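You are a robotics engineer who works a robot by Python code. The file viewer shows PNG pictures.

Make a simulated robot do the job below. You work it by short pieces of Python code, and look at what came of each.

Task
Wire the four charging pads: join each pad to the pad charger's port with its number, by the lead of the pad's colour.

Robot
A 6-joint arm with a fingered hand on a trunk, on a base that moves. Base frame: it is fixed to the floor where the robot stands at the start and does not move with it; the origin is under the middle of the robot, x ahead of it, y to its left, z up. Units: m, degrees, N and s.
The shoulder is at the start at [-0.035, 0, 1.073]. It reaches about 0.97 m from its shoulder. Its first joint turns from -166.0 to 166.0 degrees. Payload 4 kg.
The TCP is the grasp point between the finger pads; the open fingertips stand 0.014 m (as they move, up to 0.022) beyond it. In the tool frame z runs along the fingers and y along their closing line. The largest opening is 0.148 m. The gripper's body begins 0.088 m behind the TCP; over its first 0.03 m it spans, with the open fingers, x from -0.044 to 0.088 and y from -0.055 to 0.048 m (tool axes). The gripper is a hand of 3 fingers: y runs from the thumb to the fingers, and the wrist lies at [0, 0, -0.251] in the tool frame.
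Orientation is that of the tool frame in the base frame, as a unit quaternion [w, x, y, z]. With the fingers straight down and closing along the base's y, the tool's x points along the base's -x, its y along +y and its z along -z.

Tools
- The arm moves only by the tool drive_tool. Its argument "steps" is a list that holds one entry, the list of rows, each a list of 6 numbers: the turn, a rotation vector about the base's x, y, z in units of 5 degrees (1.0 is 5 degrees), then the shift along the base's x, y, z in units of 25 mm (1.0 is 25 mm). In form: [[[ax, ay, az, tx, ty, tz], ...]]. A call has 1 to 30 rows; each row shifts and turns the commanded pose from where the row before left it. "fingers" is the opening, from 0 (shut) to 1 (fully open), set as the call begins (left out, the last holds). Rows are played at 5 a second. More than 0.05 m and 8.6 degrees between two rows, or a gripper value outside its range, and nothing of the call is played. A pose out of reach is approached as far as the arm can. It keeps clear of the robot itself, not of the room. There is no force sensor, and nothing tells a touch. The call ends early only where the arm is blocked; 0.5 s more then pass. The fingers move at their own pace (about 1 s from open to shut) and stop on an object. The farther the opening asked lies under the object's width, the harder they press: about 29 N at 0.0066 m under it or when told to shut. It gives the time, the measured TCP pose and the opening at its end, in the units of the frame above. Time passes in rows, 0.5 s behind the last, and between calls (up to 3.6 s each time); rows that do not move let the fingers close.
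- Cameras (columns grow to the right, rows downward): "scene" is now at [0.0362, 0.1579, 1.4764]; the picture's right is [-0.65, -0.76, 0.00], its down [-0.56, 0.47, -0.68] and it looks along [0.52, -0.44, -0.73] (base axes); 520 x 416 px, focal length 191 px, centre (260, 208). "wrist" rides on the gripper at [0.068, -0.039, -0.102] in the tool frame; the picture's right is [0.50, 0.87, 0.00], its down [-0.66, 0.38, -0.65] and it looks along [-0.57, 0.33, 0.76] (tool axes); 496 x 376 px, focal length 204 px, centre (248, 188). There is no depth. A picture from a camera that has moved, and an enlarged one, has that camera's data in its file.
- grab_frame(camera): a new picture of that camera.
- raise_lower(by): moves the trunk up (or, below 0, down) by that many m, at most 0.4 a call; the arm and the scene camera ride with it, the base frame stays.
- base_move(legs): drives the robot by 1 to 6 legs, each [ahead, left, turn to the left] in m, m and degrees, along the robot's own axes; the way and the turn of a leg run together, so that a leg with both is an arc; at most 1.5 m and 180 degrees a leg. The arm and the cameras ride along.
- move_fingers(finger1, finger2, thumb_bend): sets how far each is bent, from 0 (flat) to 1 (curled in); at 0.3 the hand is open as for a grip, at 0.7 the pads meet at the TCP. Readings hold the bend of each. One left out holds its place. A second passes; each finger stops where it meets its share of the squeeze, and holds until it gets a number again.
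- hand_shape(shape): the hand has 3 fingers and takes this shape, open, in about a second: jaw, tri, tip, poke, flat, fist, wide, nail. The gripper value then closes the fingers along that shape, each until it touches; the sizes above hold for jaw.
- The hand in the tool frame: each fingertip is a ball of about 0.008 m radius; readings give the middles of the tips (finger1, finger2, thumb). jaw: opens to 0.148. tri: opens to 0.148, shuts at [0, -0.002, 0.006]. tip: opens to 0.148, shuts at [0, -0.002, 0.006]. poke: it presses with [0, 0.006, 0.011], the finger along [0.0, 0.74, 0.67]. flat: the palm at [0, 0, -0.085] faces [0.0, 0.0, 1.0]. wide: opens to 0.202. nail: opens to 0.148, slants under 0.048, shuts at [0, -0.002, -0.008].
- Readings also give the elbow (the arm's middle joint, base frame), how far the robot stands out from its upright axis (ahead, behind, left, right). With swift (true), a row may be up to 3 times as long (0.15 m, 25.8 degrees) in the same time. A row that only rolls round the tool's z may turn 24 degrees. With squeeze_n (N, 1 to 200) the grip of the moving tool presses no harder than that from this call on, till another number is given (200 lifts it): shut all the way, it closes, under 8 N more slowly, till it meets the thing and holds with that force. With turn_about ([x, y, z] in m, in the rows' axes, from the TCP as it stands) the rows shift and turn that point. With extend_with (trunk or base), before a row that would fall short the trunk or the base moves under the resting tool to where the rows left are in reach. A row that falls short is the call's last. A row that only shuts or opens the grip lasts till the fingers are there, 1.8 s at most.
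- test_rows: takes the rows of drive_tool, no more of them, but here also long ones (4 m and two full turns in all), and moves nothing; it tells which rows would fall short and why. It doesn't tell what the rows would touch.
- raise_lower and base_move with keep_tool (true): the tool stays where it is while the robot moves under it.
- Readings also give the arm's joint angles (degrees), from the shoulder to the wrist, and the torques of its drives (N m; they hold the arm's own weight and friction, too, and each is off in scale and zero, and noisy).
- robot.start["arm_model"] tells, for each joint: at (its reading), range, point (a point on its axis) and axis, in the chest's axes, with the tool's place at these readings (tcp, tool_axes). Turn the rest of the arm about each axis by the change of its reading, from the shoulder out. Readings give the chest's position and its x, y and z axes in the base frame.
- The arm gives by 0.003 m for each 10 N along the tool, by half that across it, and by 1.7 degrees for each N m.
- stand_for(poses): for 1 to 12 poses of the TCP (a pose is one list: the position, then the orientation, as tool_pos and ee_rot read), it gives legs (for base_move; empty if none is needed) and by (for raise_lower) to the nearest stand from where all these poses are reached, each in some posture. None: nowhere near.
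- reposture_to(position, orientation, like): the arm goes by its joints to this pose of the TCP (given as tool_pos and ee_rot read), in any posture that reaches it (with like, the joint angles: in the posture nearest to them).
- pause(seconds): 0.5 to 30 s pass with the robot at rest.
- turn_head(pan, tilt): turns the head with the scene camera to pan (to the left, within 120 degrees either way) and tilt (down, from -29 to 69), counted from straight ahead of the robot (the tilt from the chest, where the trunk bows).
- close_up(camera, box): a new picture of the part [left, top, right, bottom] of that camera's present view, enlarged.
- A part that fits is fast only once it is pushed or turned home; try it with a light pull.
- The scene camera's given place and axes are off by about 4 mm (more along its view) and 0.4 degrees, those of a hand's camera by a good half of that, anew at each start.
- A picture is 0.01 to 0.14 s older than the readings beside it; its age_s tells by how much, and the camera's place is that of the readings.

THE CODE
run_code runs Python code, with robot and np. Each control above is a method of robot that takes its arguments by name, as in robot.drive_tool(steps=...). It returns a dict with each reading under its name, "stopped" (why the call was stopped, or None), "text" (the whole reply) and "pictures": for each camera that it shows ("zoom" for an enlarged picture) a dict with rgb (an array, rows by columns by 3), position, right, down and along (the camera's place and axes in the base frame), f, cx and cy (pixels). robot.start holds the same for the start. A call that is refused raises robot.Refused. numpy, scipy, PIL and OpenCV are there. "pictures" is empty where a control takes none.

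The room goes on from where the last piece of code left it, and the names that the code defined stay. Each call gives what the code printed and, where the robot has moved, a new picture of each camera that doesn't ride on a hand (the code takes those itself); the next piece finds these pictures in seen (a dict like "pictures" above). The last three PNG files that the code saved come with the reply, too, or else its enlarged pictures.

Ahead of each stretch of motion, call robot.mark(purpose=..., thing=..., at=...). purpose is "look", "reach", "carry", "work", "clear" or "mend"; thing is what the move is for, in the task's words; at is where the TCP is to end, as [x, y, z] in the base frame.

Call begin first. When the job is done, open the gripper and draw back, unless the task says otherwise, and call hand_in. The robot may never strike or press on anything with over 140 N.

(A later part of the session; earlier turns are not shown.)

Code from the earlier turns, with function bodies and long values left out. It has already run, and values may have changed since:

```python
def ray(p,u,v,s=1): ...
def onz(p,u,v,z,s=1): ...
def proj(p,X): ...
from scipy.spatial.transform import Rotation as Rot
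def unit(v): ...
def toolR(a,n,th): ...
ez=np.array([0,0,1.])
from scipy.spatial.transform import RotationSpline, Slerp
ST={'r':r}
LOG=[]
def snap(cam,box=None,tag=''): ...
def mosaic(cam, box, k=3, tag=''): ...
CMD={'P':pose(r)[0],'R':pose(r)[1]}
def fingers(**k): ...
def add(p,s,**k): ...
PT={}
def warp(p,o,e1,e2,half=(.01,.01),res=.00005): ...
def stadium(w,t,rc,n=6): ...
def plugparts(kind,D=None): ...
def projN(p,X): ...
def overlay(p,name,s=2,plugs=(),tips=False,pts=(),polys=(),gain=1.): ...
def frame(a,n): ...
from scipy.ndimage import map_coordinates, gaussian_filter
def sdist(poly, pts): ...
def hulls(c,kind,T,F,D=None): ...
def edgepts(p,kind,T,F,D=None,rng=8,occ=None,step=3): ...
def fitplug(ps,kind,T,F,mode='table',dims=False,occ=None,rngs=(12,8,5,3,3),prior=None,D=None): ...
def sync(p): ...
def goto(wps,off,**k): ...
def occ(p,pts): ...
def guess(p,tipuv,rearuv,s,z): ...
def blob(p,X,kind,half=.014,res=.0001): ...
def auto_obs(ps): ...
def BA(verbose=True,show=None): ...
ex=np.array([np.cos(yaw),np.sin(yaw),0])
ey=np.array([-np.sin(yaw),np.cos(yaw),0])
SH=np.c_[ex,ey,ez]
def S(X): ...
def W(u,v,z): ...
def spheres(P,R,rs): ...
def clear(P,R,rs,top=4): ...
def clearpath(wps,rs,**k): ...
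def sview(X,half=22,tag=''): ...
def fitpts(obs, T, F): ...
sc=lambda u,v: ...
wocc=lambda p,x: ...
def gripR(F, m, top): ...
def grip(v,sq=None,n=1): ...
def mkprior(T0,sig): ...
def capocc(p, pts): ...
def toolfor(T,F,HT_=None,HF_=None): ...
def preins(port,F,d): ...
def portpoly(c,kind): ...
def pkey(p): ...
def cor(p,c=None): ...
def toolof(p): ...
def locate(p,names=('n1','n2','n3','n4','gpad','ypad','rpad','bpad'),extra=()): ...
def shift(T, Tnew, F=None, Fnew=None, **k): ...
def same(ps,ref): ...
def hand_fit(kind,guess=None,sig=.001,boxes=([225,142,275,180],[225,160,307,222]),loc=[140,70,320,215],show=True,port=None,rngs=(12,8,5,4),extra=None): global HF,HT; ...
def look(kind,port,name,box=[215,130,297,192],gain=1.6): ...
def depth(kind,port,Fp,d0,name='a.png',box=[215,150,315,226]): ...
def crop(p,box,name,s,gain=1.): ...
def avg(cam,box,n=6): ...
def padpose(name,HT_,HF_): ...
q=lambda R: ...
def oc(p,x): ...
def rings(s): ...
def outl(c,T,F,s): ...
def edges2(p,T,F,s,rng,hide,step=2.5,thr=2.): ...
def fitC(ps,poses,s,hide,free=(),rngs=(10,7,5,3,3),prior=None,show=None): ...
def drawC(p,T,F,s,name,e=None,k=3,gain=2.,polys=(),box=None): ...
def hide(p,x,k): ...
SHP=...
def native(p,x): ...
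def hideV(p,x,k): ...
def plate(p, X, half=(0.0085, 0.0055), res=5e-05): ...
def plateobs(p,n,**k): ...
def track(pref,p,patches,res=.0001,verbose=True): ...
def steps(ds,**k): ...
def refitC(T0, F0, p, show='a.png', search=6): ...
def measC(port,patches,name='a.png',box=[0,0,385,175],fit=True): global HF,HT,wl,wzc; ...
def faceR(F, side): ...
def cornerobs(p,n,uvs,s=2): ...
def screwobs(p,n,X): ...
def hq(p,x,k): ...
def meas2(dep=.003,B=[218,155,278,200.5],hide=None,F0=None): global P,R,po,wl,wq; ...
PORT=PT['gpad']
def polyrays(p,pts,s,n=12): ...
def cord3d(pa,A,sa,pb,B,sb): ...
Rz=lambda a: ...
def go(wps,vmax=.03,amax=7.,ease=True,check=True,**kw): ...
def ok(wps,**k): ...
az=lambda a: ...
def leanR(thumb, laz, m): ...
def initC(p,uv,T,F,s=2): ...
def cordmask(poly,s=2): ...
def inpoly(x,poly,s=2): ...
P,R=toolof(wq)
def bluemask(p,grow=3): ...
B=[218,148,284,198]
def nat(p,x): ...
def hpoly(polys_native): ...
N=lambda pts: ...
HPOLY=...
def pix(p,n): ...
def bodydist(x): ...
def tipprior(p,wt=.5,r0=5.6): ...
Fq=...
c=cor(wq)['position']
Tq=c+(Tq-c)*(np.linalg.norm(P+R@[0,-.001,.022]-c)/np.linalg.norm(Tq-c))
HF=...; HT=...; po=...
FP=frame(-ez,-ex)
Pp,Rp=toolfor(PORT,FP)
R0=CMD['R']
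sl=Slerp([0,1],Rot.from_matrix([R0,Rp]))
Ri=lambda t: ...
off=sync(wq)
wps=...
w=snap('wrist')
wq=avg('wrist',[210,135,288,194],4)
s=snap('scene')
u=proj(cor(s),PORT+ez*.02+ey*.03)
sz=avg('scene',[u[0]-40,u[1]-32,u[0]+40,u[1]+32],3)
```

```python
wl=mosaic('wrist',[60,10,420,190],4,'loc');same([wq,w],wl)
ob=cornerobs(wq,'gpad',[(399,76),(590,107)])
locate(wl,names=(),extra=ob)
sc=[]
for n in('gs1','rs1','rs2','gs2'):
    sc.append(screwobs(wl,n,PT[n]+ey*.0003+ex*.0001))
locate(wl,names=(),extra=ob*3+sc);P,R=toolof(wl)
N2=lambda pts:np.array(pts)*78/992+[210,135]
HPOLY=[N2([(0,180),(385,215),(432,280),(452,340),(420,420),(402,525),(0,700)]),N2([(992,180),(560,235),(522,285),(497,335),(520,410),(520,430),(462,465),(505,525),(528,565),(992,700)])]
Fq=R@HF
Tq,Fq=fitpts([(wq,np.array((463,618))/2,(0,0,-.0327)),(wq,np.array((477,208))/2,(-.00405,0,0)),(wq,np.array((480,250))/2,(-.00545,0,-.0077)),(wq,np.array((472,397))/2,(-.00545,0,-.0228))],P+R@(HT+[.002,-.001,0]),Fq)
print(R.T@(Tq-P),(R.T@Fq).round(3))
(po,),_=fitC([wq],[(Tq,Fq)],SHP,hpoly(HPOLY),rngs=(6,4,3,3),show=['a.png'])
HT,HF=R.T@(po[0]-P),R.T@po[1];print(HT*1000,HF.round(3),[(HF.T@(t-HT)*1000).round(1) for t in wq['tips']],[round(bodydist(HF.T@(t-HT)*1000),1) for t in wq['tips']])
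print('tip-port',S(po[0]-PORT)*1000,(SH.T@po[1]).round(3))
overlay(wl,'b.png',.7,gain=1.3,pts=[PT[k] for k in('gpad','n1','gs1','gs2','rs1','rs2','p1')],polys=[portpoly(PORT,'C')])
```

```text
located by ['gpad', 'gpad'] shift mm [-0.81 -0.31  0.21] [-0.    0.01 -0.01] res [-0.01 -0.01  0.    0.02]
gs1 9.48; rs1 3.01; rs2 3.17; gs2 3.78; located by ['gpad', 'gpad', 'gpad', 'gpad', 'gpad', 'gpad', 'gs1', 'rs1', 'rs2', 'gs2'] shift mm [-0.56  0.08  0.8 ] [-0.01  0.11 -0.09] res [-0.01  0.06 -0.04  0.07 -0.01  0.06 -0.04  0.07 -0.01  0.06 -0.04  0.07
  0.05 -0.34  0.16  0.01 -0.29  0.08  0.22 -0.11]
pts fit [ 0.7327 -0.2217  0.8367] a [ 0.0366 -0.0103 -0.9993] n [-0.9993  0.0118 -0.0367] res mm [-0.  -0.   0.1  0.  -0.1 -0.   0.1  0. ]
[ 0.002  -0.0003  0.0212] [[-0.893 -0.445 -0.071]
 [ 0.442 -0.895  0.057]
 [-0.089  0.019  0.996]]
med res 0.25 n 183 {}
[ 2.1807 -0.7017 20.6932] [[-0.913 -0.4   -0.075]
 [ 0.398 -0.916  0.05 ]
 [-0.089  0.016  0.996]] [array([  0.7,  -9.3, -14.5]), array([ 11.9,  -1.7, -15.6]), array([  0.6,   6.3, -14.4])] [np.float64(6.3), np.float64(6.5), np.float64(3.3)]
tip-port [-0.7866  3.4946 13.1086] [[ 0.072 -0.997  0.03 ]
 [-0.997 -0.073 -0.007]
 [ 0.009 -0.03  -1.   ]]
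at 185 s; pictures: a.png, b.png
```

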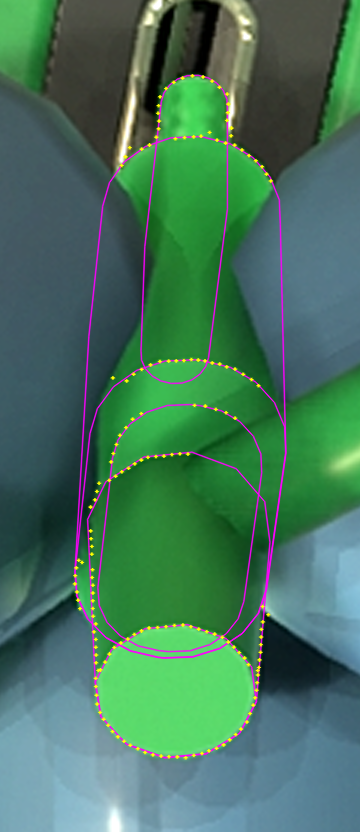

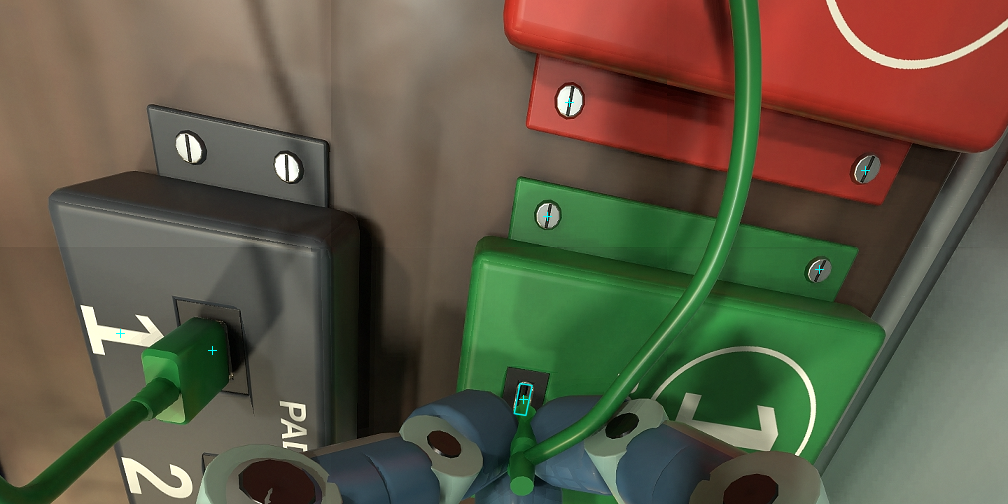

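```python
WREF=wl
cs1=onz(cor(wl),288,167,.8054,.7);cs2=onz(cor(wl),191,147,.8054,.7)
PATCH=[(n,PT[n],(.0048,.0048)) for n in('gs1','rs1','rs2','gs2')]+[('cs1',cs1,(.0048,.0048)),('cs2',cs2,(.0048,.0048)),('n1',PT['n1'],(.005,.008))]
robot.mark(purpose='work',thing='green lead, small plug into the green pad',at=[float(x) for x in P+PORT-po[0]-ez*.006])
r=shift(po[0],PORT+ez*.002,po[1],FP,vmax=.006,amax=3)
def topfind(p,T0,F0,rx=24,ry=40):
    img=gaussian_filter(np.sqrt(p['rgb'].astype(float)*255),(1.2,1.2,0));G=np.sqrt(sum(np.gradient(img,axis=k)**2 for k in (0,1)).sum(-1))
    h=outl(cor(p),T0,F0,SHP)['top'];pts=np.concatenate([a+(b-a)*np.linspace(0,1,6,endpoint=False)[:,None] for a,b in zip(h,np.roll(h,-1,0))])
    dx,dy=np.meshgrid(np.arange(-rx,rx+1),np.arange(-ry,ry+1));v=np.minimum(map_coordinates(G,[pts[:,1,None,None]+dy-.5,pts[:,0,None,None]+dx-.5],order=1),2.5).mean(0)
    i=np.unravel_index(v.argmax(),v.shape);return np.array([dx[i],dy[i]],float)
def meas3(inport=False,B=[214,140,286,194.6],box=[40,0,440,200],show=True,hp=None):
    global wl,wq,P,R,HT,HF
    for i in range(2): snap('wrist',B);LOG.pop()
    wq=avg('wrist',B,4);wl=mosaic('wrist',box,4,'loc');same([wq],wl);track(WREF,wl,PATCH,verbose=False);P,R=toolof(wl)
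    T0,F0=P+R@HT,R@HF;c=cor(wq);dd=topfind(wq,T0,F0)
    X=T0-F0[:,2]*SHP['L3']*1e-3;side=unit(np.cross(F0[:,2],X-c['position']))
    J=np.c_[projN(c,X+F0[:,2]*1e-3)-projN(c,X),projN(c,X+side*1e-3)-projN(c,X)];d=np.linalg.solve(J,dd)
    T0=T0+F0[:,2]*d[0]*1e-3;Xn=X+(F0[:,2]*d[0]+side*d[1])*1e-3
    if inport: F0=frame(T0-Xn,F0[:,1])
    else: T0=T0+side*d[1]*1e-3
    hid=hpoly(hp or HPOLY)
    def hide(p,x,k):
        m=hid(p,x,k)
        if inport and k=='metal': m=np.ones(len(x),bool)
        return m
    (po,),_=fitC([wq],[(T0,F0)],SHP,hide,rngs=(8,6,4,3),show=['a.png'],prior=(lambda i,T,F:np.tile((T-PORT)[:2]/.0008,4)) if inport else None)
    T,F=po;HT,HF=R.T@(T-P),R.T@F
    print('HT',(HT*1000).round(2),'tip-port',(S(T-PORT)*1000).round(2),'F',(SH.T@F).round(3).tolist(),'\nfingertips in the plug frame',[(HF.T@(t-HT)*1000).round(1).tolist() for t in wl['tips']],'over the port',np.array([(P+R@t-PORT)[2]*1000 for t in wl['tips']]).round(1))
    overlay(wq,'b.png',2,gain=1.7,polys=[portpoly(PORT,'C')]);return T,F
T,F=meas3()
```

```text
rows 2 t 185.7 pos [ 0.7344 -0.2288  0.8466] err mm [-0.4  1.4 -1.8] deg [ 0.16 -0.26  0.02] j [17.3, 32.2, 0.0, 51.9, 9.0, 83.8, 13.3] tq [2.74, -22.29, 0.19, -7.28, 0.18, -0.11, -0.05] bend [0.69, 0.7, 0.7] tips [[0.0064, 0.0074, 0.006], [-0.0068, 0.0048, 0.0041], [0.0002, -0.007, 0.0064]]
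located by ['gs1', 'rs1', 'rs2', 'gs2', 'cs1', 'cs2', 'n1'] shift mm [-0.14 -0.39 -0.12] [-0.01  0.01 -0.09] res [-0.   -0.    0.01  0.01  0.03 -0.01 -0.06  0.02  0.02 -0.02  0.02 -0.02
 -0.03  0.03]
located by ['gs1', 'rs1', 'rs2', 'gs2', 'cs1', 'cs2', 'n1'] shift mm [-0.13 -0.39 -0.13] [-0.    0.01 -0.09] res [-0.   -0.    0.01  0.01  0.03  0.   -0.05  0.01  0.02 -0.01  0.02 -0.02
 -0.03  0.03]
med res 0.25 n 200 {}
HT [ 2.22 -0.73 20.63] tip-port [0.97 0.24 1.75] F [[-0.002, -1.0, 0.007], [-1.0, 0.002, -0.005], [0.005, -0.007, -1.0]] 
fingertips in the plug frame [[0.7, -9.4, -14.5], [11.9, -1.7, -15.5], [0.6, 6.3, -14.3]] over the port [16.3 17.3 16. ]
at 186 s; pictures: scene, a.png, b.png
```

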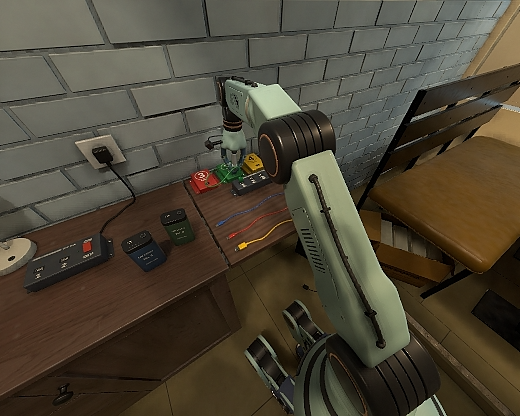

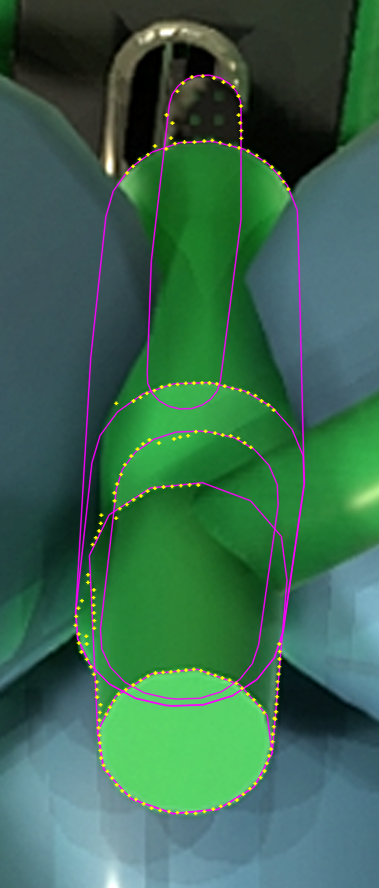

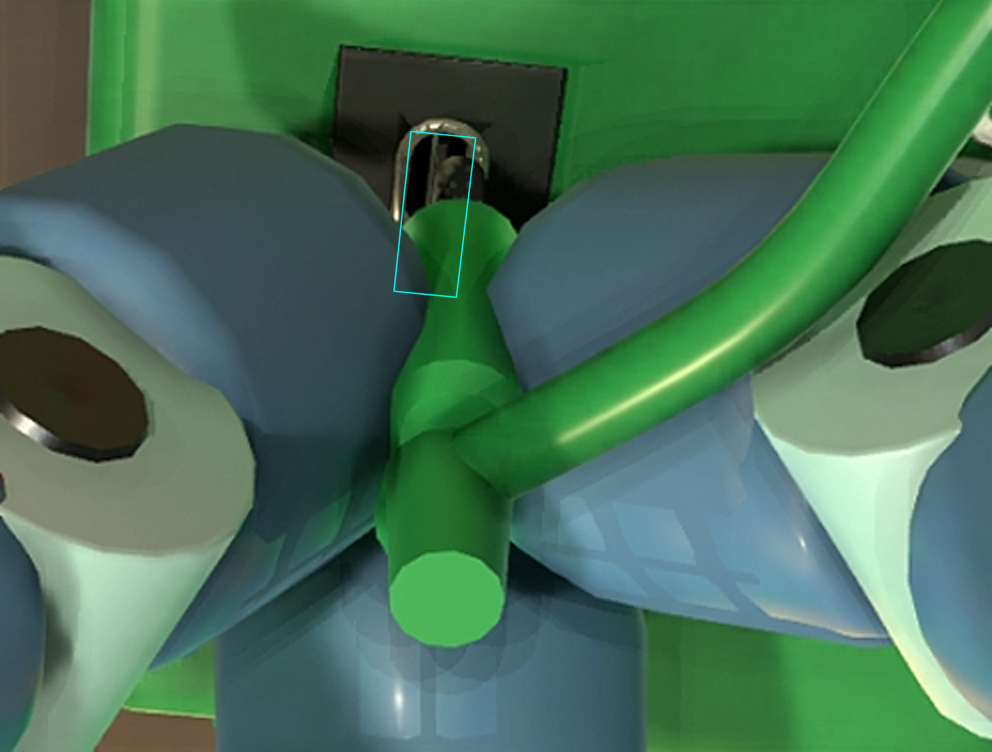

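```python
steps([-ex*.0009-ey*.0002-ez*.0005,-ez*.0015,-ez*.0021])
T,F=meas3(True)
```

```text
None t 186.4 [0.7339, -0.2293, 0.8432] tq [0.79, -20.29, -0.04, -7.15, 0.18, -0.25, 0.03] tips [[0.0064, 0.0074, 0.006], [-0.0068, 0.0048, 0.0041], [0.0002, -0.007, 0.0064]]
located by ['gs1', 'rs1', 'rs2', 'gs2', 'cs1', 'cs2', 'n1'] shift mm [-0.61 -0.91  1.09] [-0.09  0.01 -0.05] res [ 0.   -0.    0.01  0.01 -0.   -0.01 -0.02 -0.01  0.05  0.    0.07  0.01
 -0.11  0.  ]
located by ['gs1', 'rs1', 'rs2', 'gs2', 'cs1', 'cs2', 'n1'] shift mm [-0.6  -0.98  1.09] [-0.07  0.01 -0.05] res [-0.   -0.01  0.    0.   -0.   -0.   -0.01 -0.01  0.04  0.    0.05  0.
 -0.08  0.01]
med res 0.21 n 192 {}
HT [ 1.83 -1.11 19.92] tip-port [ 0.1  -0.08  0.45] F [[0.005, -1.0, -0.02], [-1.0, -0.005, -0.03], [0.03, 0.02, -0.999]] 
fingertips in the plug frame [[0.9, -9.5, -14.0], [12.1, -1.7, -14.5], [0.7, 6.2, -13.5]] over the port [14.3 15.3 14. ]
at 186 s; pictures: scene, a.png, b.png
```

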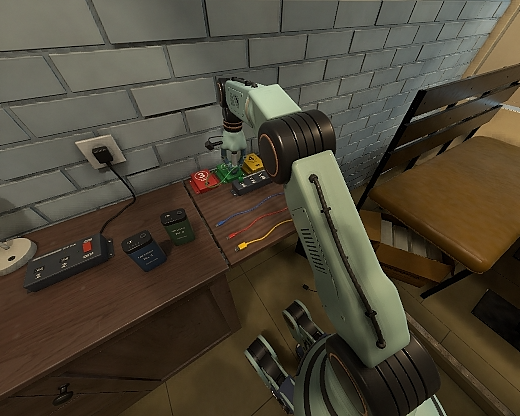

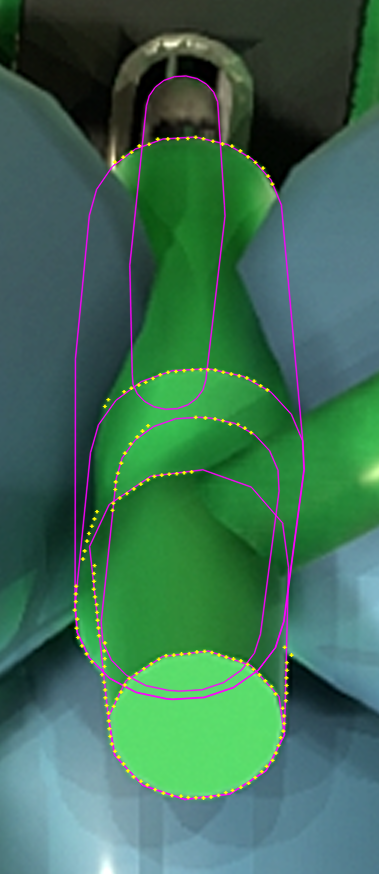

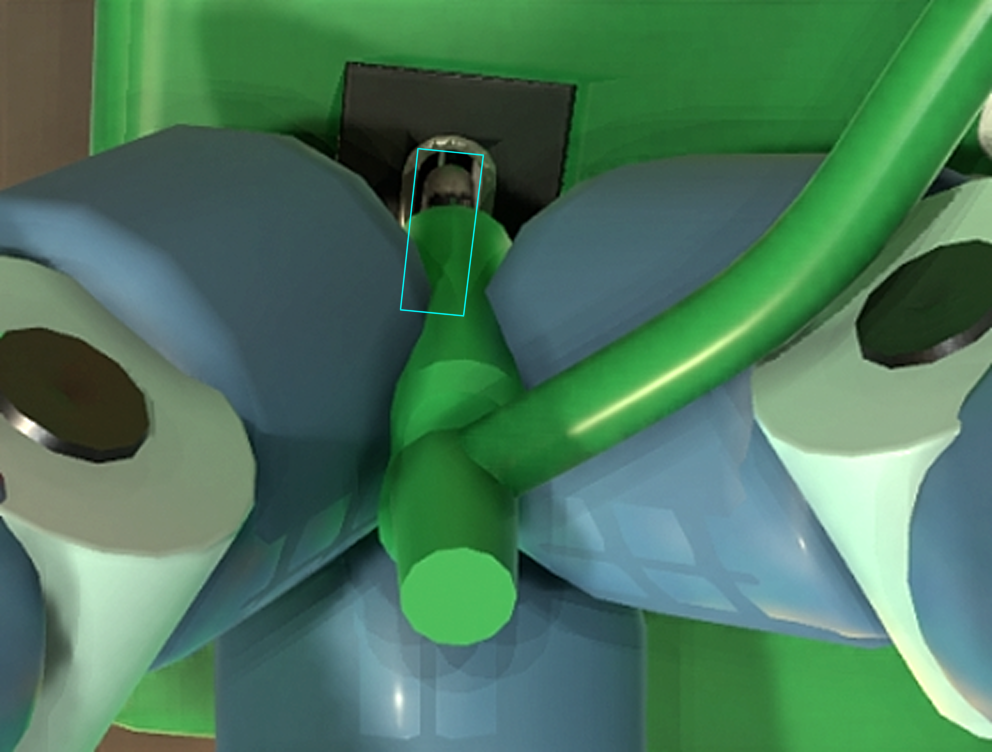

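```python
steps([ez*.0022,ey*.0008+ex*.0001,-ez*.0012,-ez*.0015])
T,F=meas3(True)
```

```text
None t 187.5 [0.7334, -0.2285, 0.8436] tq [1.82, -20.16, -0.21, -6.58, 0.18, -0.18, -0.02] tips [[0.0062, 0.007, 0.0052], [-0.0068, 0.0048, 0.0041], [0.0002, -0.007, 0.0064]]
located by ['gs1', 'rs1', 'rs2', 'gs2', 'cs1', 'cs2', 'n1'] shift mm [-0.92 -0.47 -0.32] [-0.05  0.05 -0.15] res [ 0.02 -0.    0.03  0.01 -0.01  0.   -0.04 -0.    0.04 -0.01  0.03 -0.01
 -0.07  0.02]
located by ['gs1', 'rs1', 'rs2', 'gs2', 'cs1', 'cs2', 'n1'] shift mm [-0.92 -0.47 -0.32] [-0.05  0.06 -0.15] res [ 0.02 -0.01  0.03  0.01 -0.01  0.01 -0.03 -0.01  0.04 -0.01  0.03 -0.01
 -0.08  0.02]
med res 0.25 n 192 {}
HT [ 1.2  -1.   20.04] tip-port [ 0.05  0.06 -0.07] F [[-0.024, -0.999, -0.03], [-0.998, 0.026, -0.051], [0.052, 0.029, -0.998]] 
fingertips in the plug frame [[0.4, -9.0, -15.1], [11.7, -2.1, -14.5], [0.6, 6.2, -13.6]] over the port [14.8 15.  13.7]
at 187 s; pictures: scene, a.png, b.png
```

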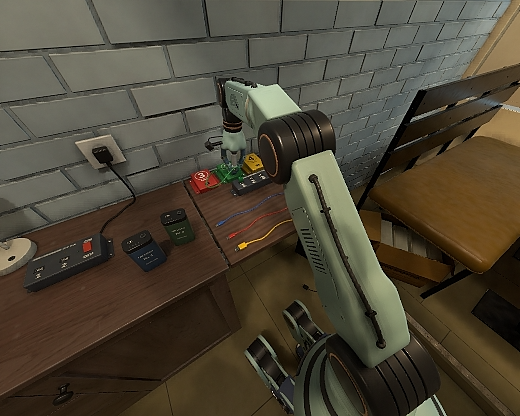

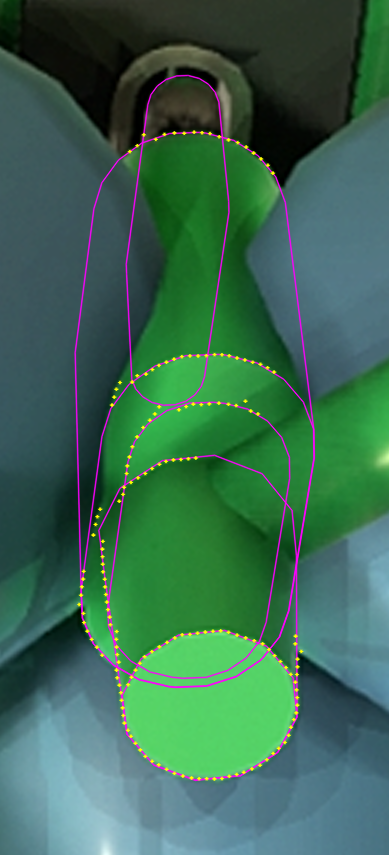

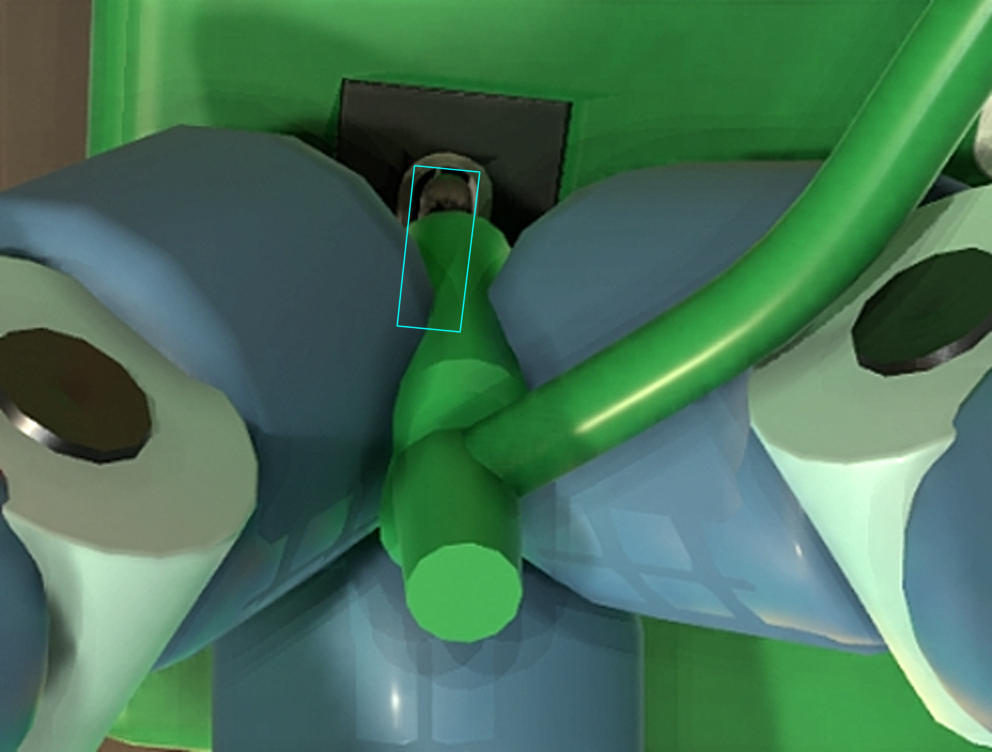

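```python
steps([-ey*.0007-ex*.0004,[0,0,0],-ez*.0016,-ez*.0017,-ez*.0017],fingers=0,squeeze_n=16)
T,F=meas3(True)
```

```text
None t 188.7 [0.7329, -0.2288, 0.8413] tq [1.55, -17.6, 0.19, -4.86, -0.06, -0.27, 0.02] tips [[0.0038, 0.0072, 0.0049], [-0.0043, 0.0021, 0.0034], [-0.0001, -0.0067, 0.0059]]
located by ['gs1', 'rs1', 'rs2', 'gs2', 'cs1', 'cs2', 'n1'] shift mm [-0.54 -0.59  0.09] [-0.02  0.09 -0.13] res [ 0.02 -0.02  0.03 -0.02 -0.02  0.03 -0.04 -0.01  0.05 -0.02  0.02 -0.03
 -0.06  0.07]
located by ['gs1', 'rs1', 'rs2', 'gs2', 'cs1', 'cs2', 'n1'] shift mm [-0.54 -0.61  0.09] [-0.01  0.1  -0.13] res [ 0.02 -0.02  0.03 -0.01 -0.01  0.04 -0.04 -0.02  0.04 -0.02  0.01 -0.04
 -0.05  0.07]
med res 0.26 n 203 {}
HT [ 2.37 -0.49 18.49] tip-port [ 0.09 -0.05 -1.68] F [[-0.082, -0.997, 0.008], [-0.995, 0.082, -0.064], [0.063, -0.013, -0.998]] 
fingertips in the plug frame [[3.1, -8.1, -13.1], [9.3, -0.7, -13.8], [2.2, 6.3, -12.6]] over the port [11.7 12.7 10.9]
at 189 s; pictures: scene, a.png, b.png
```

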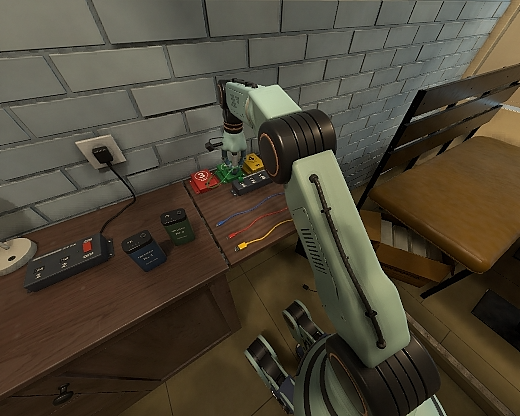

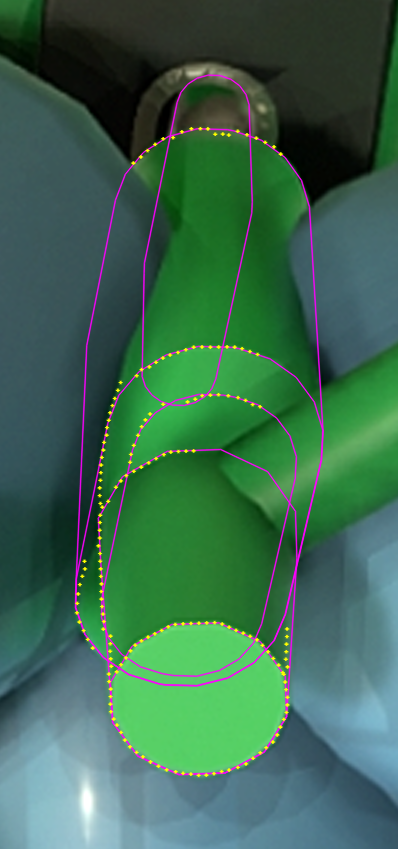

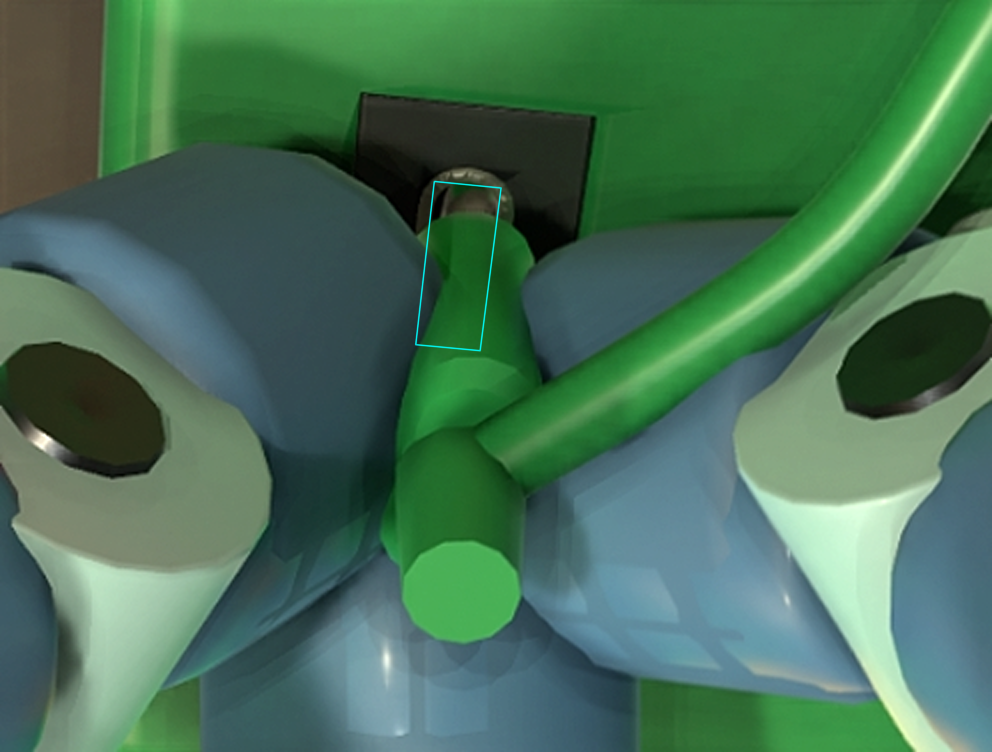

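```python
print(ST['r']['bend'])
fingers(finger2=.695)
print(ST['r']['joint torques'])
T,F=meas3(True)
```

```text
[0.71, 0.72, 0.7]
None t 189.8 pos [0.7328, -0.2279, 0.8389] bend [0.7, 0.68, 0.72] tips [[0.0032, 0.0109, 0.006], [-0.011, 0.0046, 0.005], [-0.0003, -0.0033, 0.0037]]
[2.7, -18.39, 0.08, -6.28, -0.16, -0.67, 0.04]
located by ['gs1', 'rs1', 'rs2', 'gs2', 'cs1', 'cs2', 'n1'] shift mm [-0.28 -0.12 -0.58] [-0.02  0.09 -0.12] res [ 0.03 -0.02  0.04 -0.01 -0.03  0.03 -0.03 -0.02  0.04 -0.02  0.02 -0.03
 -0.06  0.06]
located by ['gs1', 'rs1', 'rs2', 'gs2', 'cs1', 'cs2', 'n1'] shift mm [-0.28 -0.09 -0.59] [-0.03  0.1  -0.12] res [ 0.03 -0.02  0.04 -0.   -0.02  0.03 -0.03 -0.03  0.04 -0.01  0.02 -0.03
 -0.07  0.05]
med res 0.79 n 119 {}
HT [ 1.81 -0.35 18.07] tip-port [-0.4  -0.11 -2.41] F [[0.03, -0.998, 0.06], [-0.999, -0.032, -0.04], [0.041, -0.059, -0.997]] 
fingertips in the plug frame [[5.1, -11.5, -10.8], [15.3, 0.3, -11.2], [2.5, 2.7, -14.4]] over the port [ 9.3  9.4 11.9]
at 190 s; pictures: scene, a.png, b.png
```

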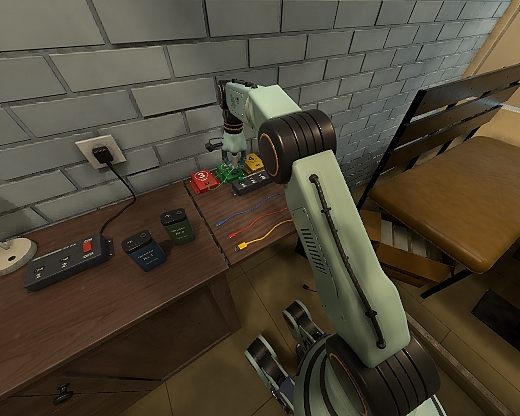

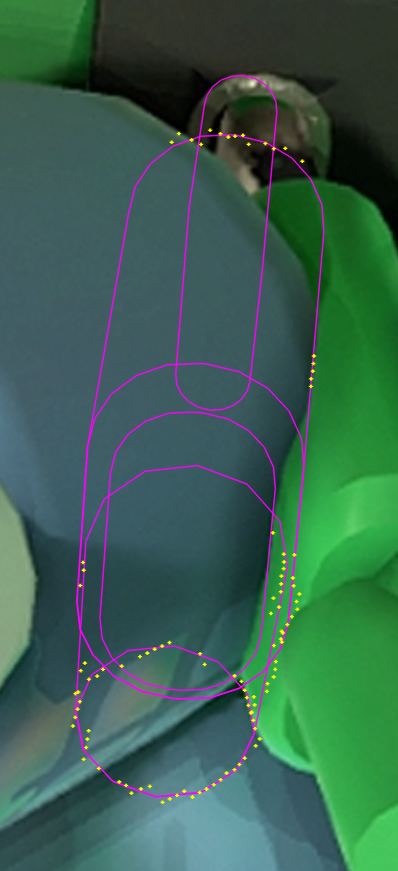

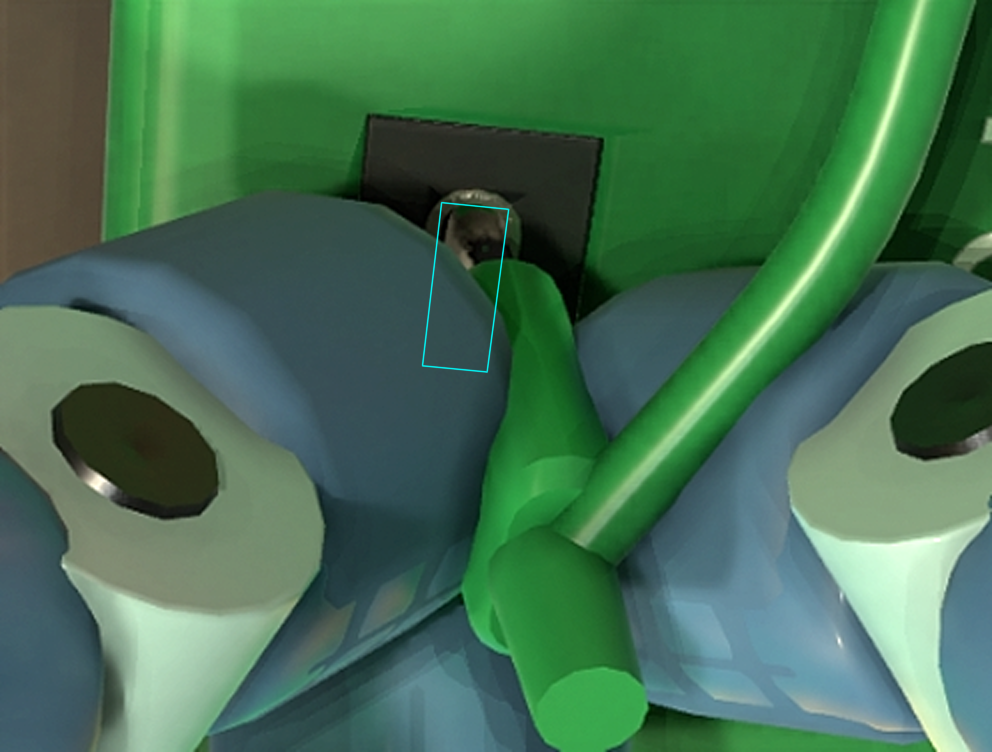

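```python
wq=avg('wrist',[218,148,290,202.6],4);same([wq],wl)
N3=lambda pts:np.array(pts,float)*72/992+[214,140]
Tq,Fq=fitpts([(wq,pix(wq,N3((589,709))),(0,0,-.0327)),(wq,pix(wq,N3((512,261))),(-.00545,0,-.0077)),(wq,pix(wq,N3((556,457))),(-.00545,0,-.0228)),(wq,proj(cor(wq),PORT-ez*.002),(0,0,0))],PORT-ez*.002,FP)
print(S(Tq-PORT)*1000,(SH.T@Fq).round(3))
c=cor(wq)['position']
HP2=[N3([(0,180),(420,215),(480,275),(515,350),(505,420),(470,585),(0,760)]),N3([(992,180),(610,280),(570,322),(580,400),(598,460),(545,530),(610,575),(635,650),(992,760)])]
(po,),_=fitC([wq],[(Tq,Fq)],SHP,lambda p,x,k:hpoly(HP2)(p,x,k)|(k=='metal'),rngs=(8,6,4,3),show=['a.png'],prior=lambda i,T,F:np.tile((T-PORT)[:2]/.001,4))
T,F=po;HT,HF=R.T@(T-P),R.T@F;print(S(T-PORT)*1000,(SH.T@F).round(3),[(HF.T@(t-HT)*1000).round(1).tolist() for t in wl['tips']])
```

```text
pts fit [ 0.7329 -0.2256  0.821 ] a [-0.1414  0.0988 -0.985 ] n [-0.9799  0.1278  0.1534] res mm [-0.1  0.  -0.3 -0.   0.3 -0.   0.1  0. ]
[ 0.2004 -0.6198 -3.207 ] [[-0.008 -0.988 -0.153]
 [-0.997 -0.004  0.079]
 [-0.079  0.153 -0.985]]
med res 0.18 n 205 {}
[-0.0874  0.1818 -1.7335] [[-0.057 -0.985 -0.164]
 [-0.996  0.045  0.074]
 [-0.066  0.167 -0.984]] [[3.2, -8.8, -12.9], [14.4, 2.0, -12.0], [1.6, 5.9, -12.9]]
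at 190 s; pictures: a.png
```

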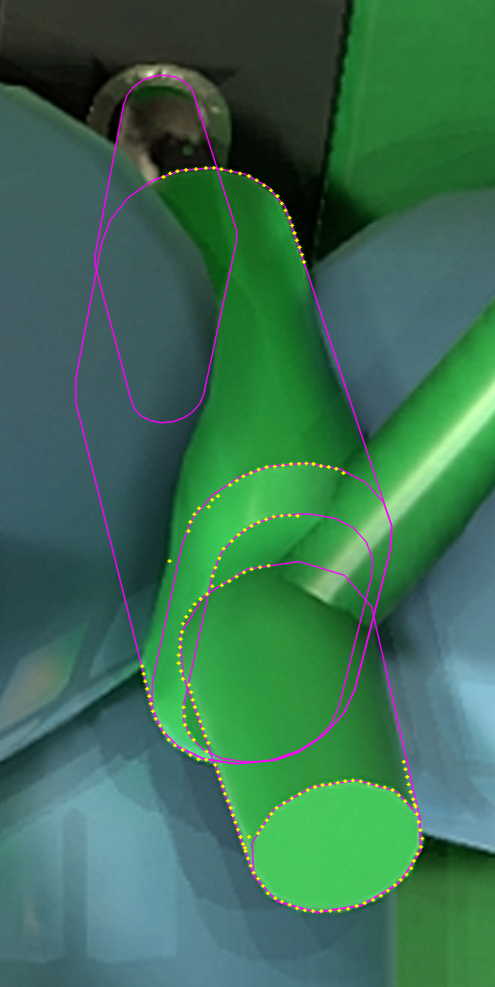

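```python
r=shift(T,np.r_[PORT[:2],T[2]-.001],F,FP,vmax=.003,amax=3)
steps([-ez*.002,-ez*.002])
HPOLY=HP2
T,F=meas3(True,B=[218,148,290,202.6])
```

```text
rows 5 t 191.1 pos [ 0.7296 -0.2271  0.8387] err mm [-1.6  1.8  1. ] deg [0.17 0.3  0.02] j [16.1, 23.4, 0.0, 69.3, 6.7, 65.7, 10.3] tq [2.02, -17.36, 0.23, -6.08, -0.27, -0.41, -0.01] bend [0.7, 0.68, 0.73] tips [[0.0028, 0.012, 0.0046], [-0.011, 0.0046, 0.005], [-0.0003, -0.0033, 0.0037]]
None t 191.7 [0.729, -0.2283, 0.8368] tq [1.74, -13.96, 0.13, -4.45, 0.06, -0.63, 0.0] tips [[0.0019, 0.0134, 0.0055], [-0.01, 0.0055, 0.0047], [0.0001, -0.0027, 0.0017]]
located by ['gs1', 'rs1', 'rs2', 'gs2', 'cs1', 'cs2', 'n1'] shift mm [ 0.17 -0.92 -0.22] [ 0.05  0.13 -0.09] res [ 0.02 -0.02  0.02  0.01 -0.02  0.02 -0.03  0.01  0.   -0.04 -0.02 -0.08
  0.03  0.11]
located by ['gs1', 'rs1', 'rs2', 'gs2', 'cs1', 'cs2', 'n1'] shift mm [ 0.17 -0.92 -0.22] [ 0.05  0.13 -0.09] res [ 0.01 -0.01  0.02  0.01 -0.02  0.02 -0.03 -0.01  0.   -0.04 -0.02 -0.08
  0.03  0.11]
med res 0.81 n 119 {}
HT [ 1.91  0.33 17.61] tip-port [ 0.66 -0.65 -4.55] F [[0.133, -0.989, 0.07], [-0.991, -0.135, -0.021], [0.03, -0.067, -0.997]] 
fingertips in the plug frame [[6.5, -10.5, -12.9], [13.3, 2.1, -12.4], [0.6, 4.9, -15.5]] over the port [ 9.2  8.1 10.6]
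at 192 s; pictures: scene, a.png, b.png
```

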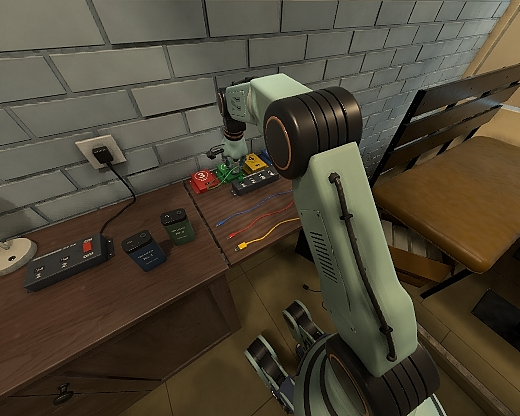

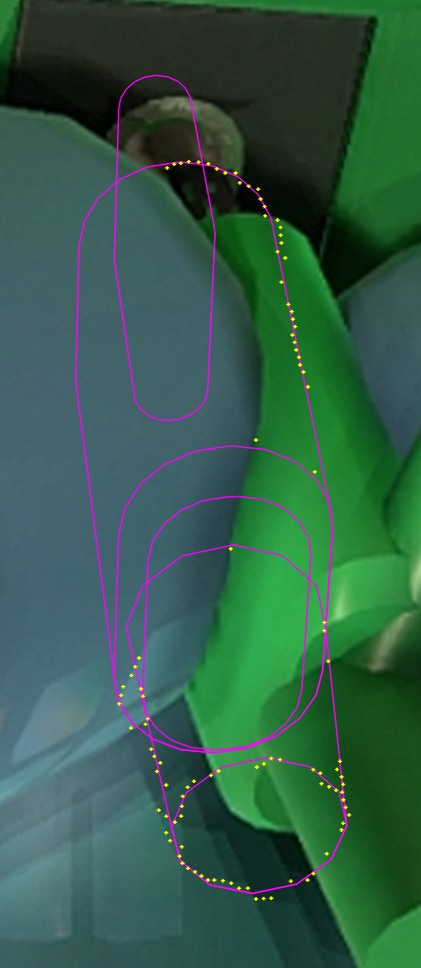

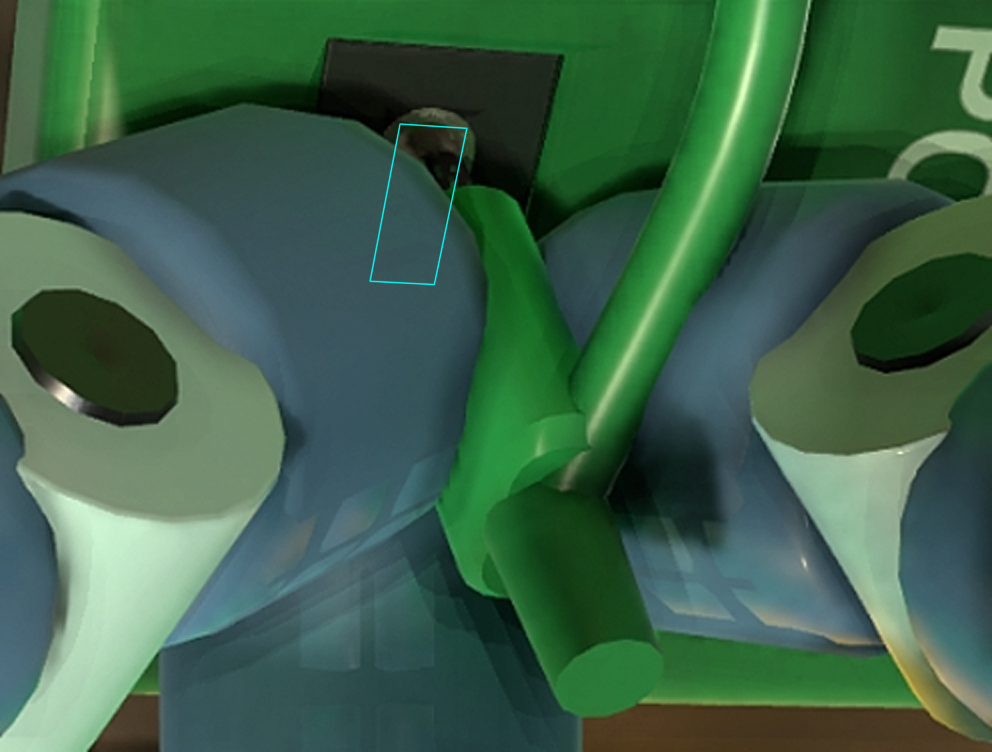

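```python
def manual(top,front,rear,hp,box,dep=.002):
    global po,HT,HF,T,F
    Nn=lambda pts:np.array(pts,float)*(box[2]-box[0])/992+box[:2]
    Tq,Fq=fitpts([(wq,pix(wq,Nn(top)),(0,0,-.0327)),(wq,pix(wq,Nn(front)),(-.00545,0,-.0077)),(wq,pix(wq,Nn(rear)),(-.00545,0,-.0228)),(wq,proj(cor(wq),PORT-ez*dep),(0,0,0))],PORT-ez*dep,FP)
    H=[Nn(h) for h in hp]
    (po,),_=fitC([wq],[(Tq,Fq)],SHP,lambda p,x,k:hpoly(H)(p,x,k)|(k=='metal'),rngs=(8,6,4,3),show=['a.png'],prior=lambda i,T,F:np.tile((T-PORT)[:2]/.001,4))
    T,F=po;HT,HF=R.T@(T-P),R.T@F;print(S(T-PORT)*1000,(SH.T@F).round(3),[(HF.T@(t-HT)*1000).round(1).tolist() for t in wl['tips']]);return H
HPOLY=manual((610,678),(485,186),(560,413),[[(0,100),(400,130),(462,205),(492,290),(480,380),(440,500),(0,760)],[(992,100),(590,200),(535,240),(575,360),(565,390),(590,445),(552,485),(612,505),(660,650),(992,760)]],[218,148,290,202.6])
```

```text
pts fit [ 0.7327 -0.2241  0.8235] a [-0.0833  0.0691 -0.9941] n [-0.9866  0.1349  0.0921] res mm [-0.2  0.1 -0.4  0.1  0.4 -0.1  0.2 -0. ]
med res 0.29 n 208 {}
[-0.3461  0.3662 -2.0814] [[-0.064 -0.991 -0.121]
 [-0.995  0.054  0.084]
 [-0.077  0.126 -0.989]] [[4.2, -10.1, -13.0], [13.4, 0.7, -11.2], [1.3, 6.3, -12.2]]
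at 192 s; pictures: a.png
```

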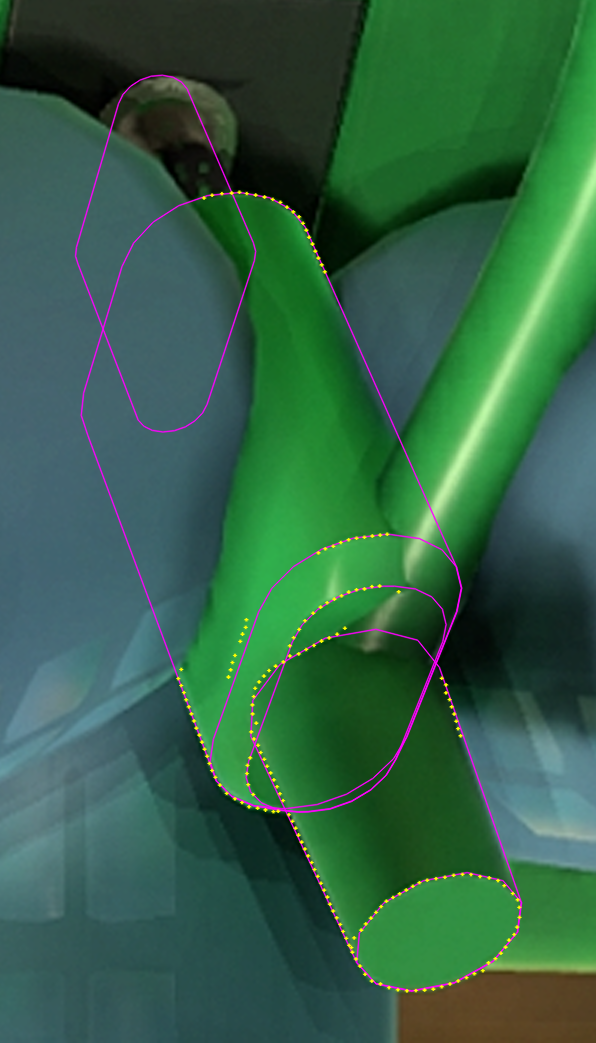

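```python
Rn=toolR(-ez,az(157),90)
print('tips now',[S(P+R@t-PORT).round(4)*1000 for t in wl['tips']],'cmd-actual',S(CMD['P']-P)*1000)
offc=np.array([.0011,-.0017,.0017])   # commanded minus true pose, unloaded, as last measured in the air
offc=offc*0+np.array([.0011,-.0006,.0018]);print(S(offc)*1000)
Pn=PORT+ez*.0100-Rn@[.0022,-.0008,.0055]
r=go([(Pn+offc,Rn)],vmax=.003,amax=4,fingers=0,squeeze_n=6)
wl=mosaic('wrist',[40,0,440,200],4,'loc');track(WREF,wl,PATCH,verbose=False);P,R=toolof(wl)
wq=avg('wrist',[218,148,290,202.6],4);same([wq],wl);overlay(wq,'b.png',2,gain=1.7,polys=[portpoly(PORT,'C')])
print('tips now',[S(P+R@t-PORT).round(4)*1000 for t in wl['tips']],'cmd-actual',S(CMD['P']-P)*1000)
```

```text
tips now [array([11. , -5.4,  9.2]), array([ -0.5, -13.9,   8.1]), array([-5.1, -1.6, 10.6])] cmd-actual [ 1.8142 -1.4633 -3.1294]
[ 1.1701 -0.4481  1.8   ]
rows 3 t 192.7 pos [ 0.7337 -0.2286  0.8405] err mm [ 0.2 -0.7 -1. ] deg [0.26 0.01 0.15] j [15.2, 31.0, 0.0, 54.8, 3.9, 80.7, 15.2] tq [0.8, -22.54, 0.26, -7.88, 0.46, -0.01, -0.01] bend [0.69, 0.71, 0.7] tips [[0.0062, 0.0073, 0.0069], [-0.0049, 0.0021, 0.0061], [0.0005, -0.009, 0.0052]]
located by ['gs1', 'rs1', 'rs2', 'gs2', 'cs1', 'cs2', 'n1'] shift mm [ 0.03  0.06 -0.47] [ 0.03  0.06 -0.01] res [ 0.06 -0.04  0.07 -0.01 -0.02  0.03 -0.   -0.02 -0.08  0.05 -0.07  0.04
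  0.06 -0.07]
located by ['gs1', 'rs1', 'rs2', 'gs2', 'cs1', 'cs2', 'n1'] shift mm [ 0.02  0.08 -0.47] [ 0.03  0.06 -0.  ] res [ 0.05 -0.03  0.07  0.   -0.02  0.02 -0.01 -0.03 -0.07  0.06 -0.07  0.04
  0.05 -0.07]
tips now [array([ 9.6, -0.1,  8.3]), array([ 0.5, -8.3,  9.1]), array([-7.6,  0.9, 10.1])] cmd-actual [0.5542 0.2602 2.0671]
at 193 s; pictures: scene, b.png
```

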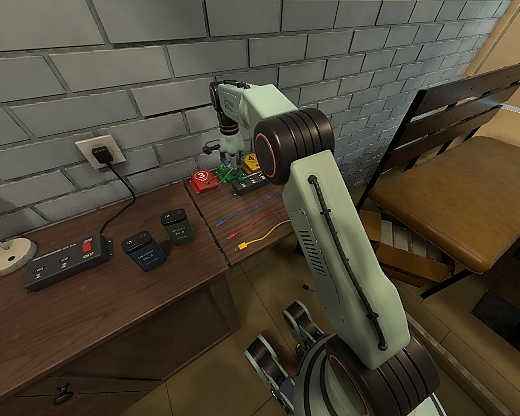

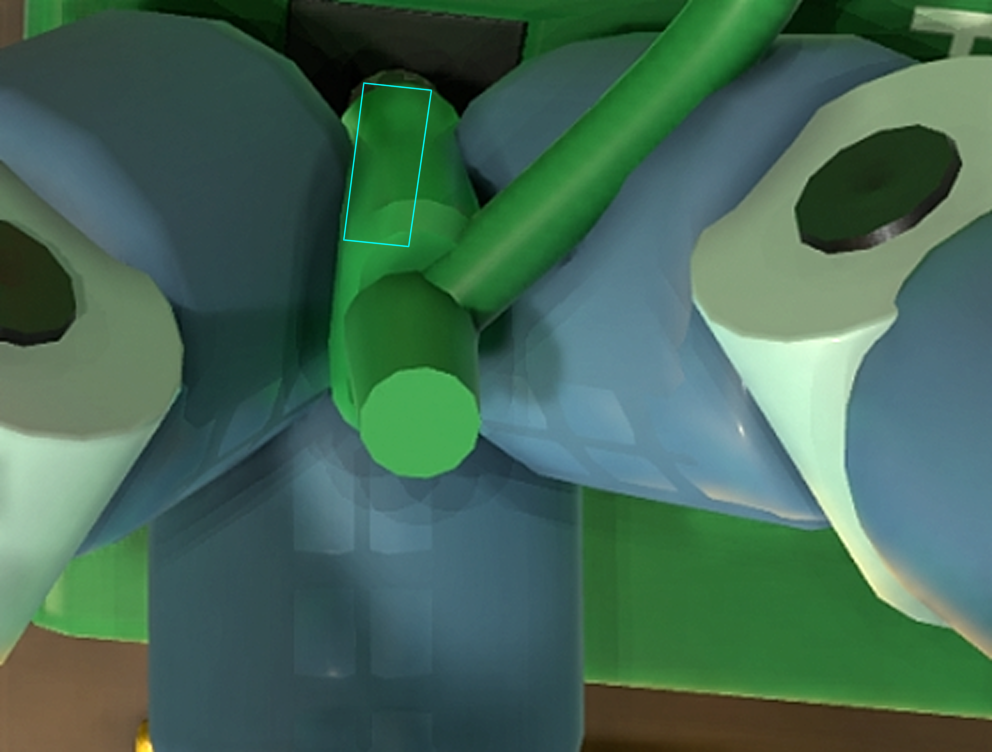

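```python
HPOLY=manual((420,422),(400,82),(415,200),[[(0,0),(300,50),(345,115),(352,180),(335,390),(0,700)],[(992,0),(520,60),(458,125),(470,200),(420,275),(470,320),(485,430),(992,760)]],[218,148,290,202.6],dep=.003)
```

```text
pts fit [ 0.7328 -0.2268  0.8182] a [-0.0504 -0.2003 -0.9784] n [-0.9965  0.0754  0.0359] res mm [-0.  -0.  -0.  -0.1  0.   0.   0.   0. ]
med res 0.25 n 194 {}
[ 0.0259  0.043  -2.1033] [[-0.006 -1.    -0.019]
 [-0.973  0.01  -0.23 ]
 [ 0.23   0.017 -0.973]] [[2.5, -9.4, -10.3], [10.7, -0.4, -9.0], [2.0, 7.9, -11.9]]
at 193 s; pictures: a.png
```

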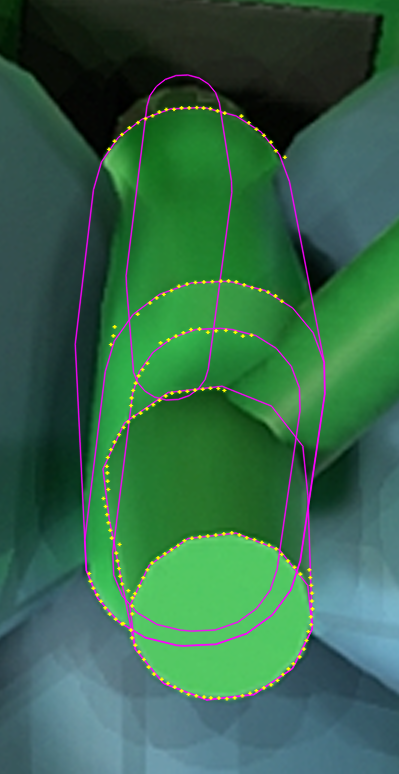

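```python
Q=Rot.from_rotvec(ex*np.radians(6)).as_matrix();print(SH.T@Q@F[:,2])
Pn=PORT+Q@(CMD['P']-offc-PORT)-ey*.0014-ez*.0012
r=go([(Pn+offc,Q@CMD['R'])],vmax=.002,amax=3)
T,F=meas3(True,B=[218,148,290,202.6])
```

```text
[-0.0185 -0.1272 -0.9917]
rows 3 t 193.9 pos [ 0.7331 -0.2304  0.8395] err mm [ 0.   0.5 -0.5] deg [0.35 0.15 0.21] j [18.1, 32.2, 0.0, 53.4, 10.7, 82.5, 11.4] tq [2.35, -21.36, 0.24, -7.28, 0.1, 0.07, -0.03] bend [0.69, 0.71, 0.7] tips [[0.0062, 0.0073, 0.0069], [-0.0049, 0.0021, 0.0061], [0.0005, -0.009, 0.0052]]
located by ['gs1', 'rs1', 'rs2', 'gs2', 'cs1', 'cs2', 'n1'] shift mm [ 0.67  0.2  -0.93] [ 0.01  0.01 -0.05] res [-0.01 -0.02 -0.   -0.02 -0.    0.03 -0.01 -0.01  0.02 -0.01  0.02 -0.02
 -0.02  0.04]
located by ['gs1', 'rs1', 'rs2', 'gs2', 'cs1', 'cs2', 'n1'] shift mm [ 0.66  0.25 -0.94] [-0.01  0.01 -0.06] res [-0.   -0.02  0.01 -0.01  0.    0.02 -0.02 -0.01  0.03 -0.01  0.03 -0.01
 -0.04  0.03]
med res 0.25 n 194 {}
HT [ 3.26 -1.86 17.39] tip-port [ 0.06  0.05 -1.86] F [[0.001, -1.0, -0.018], [-0.994, 0.001, -0.112], [0.112, 0.018, -0.994]] 
fingertips in the plug frame [[3.2, -9.4, -10.2], [11.3, -0.3, -9.0], [2.4, 7.8, -11.8]] over the port [ 8.4  8.4 10.3]
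at 194 s; pictures: scene, a.png, b.png
```

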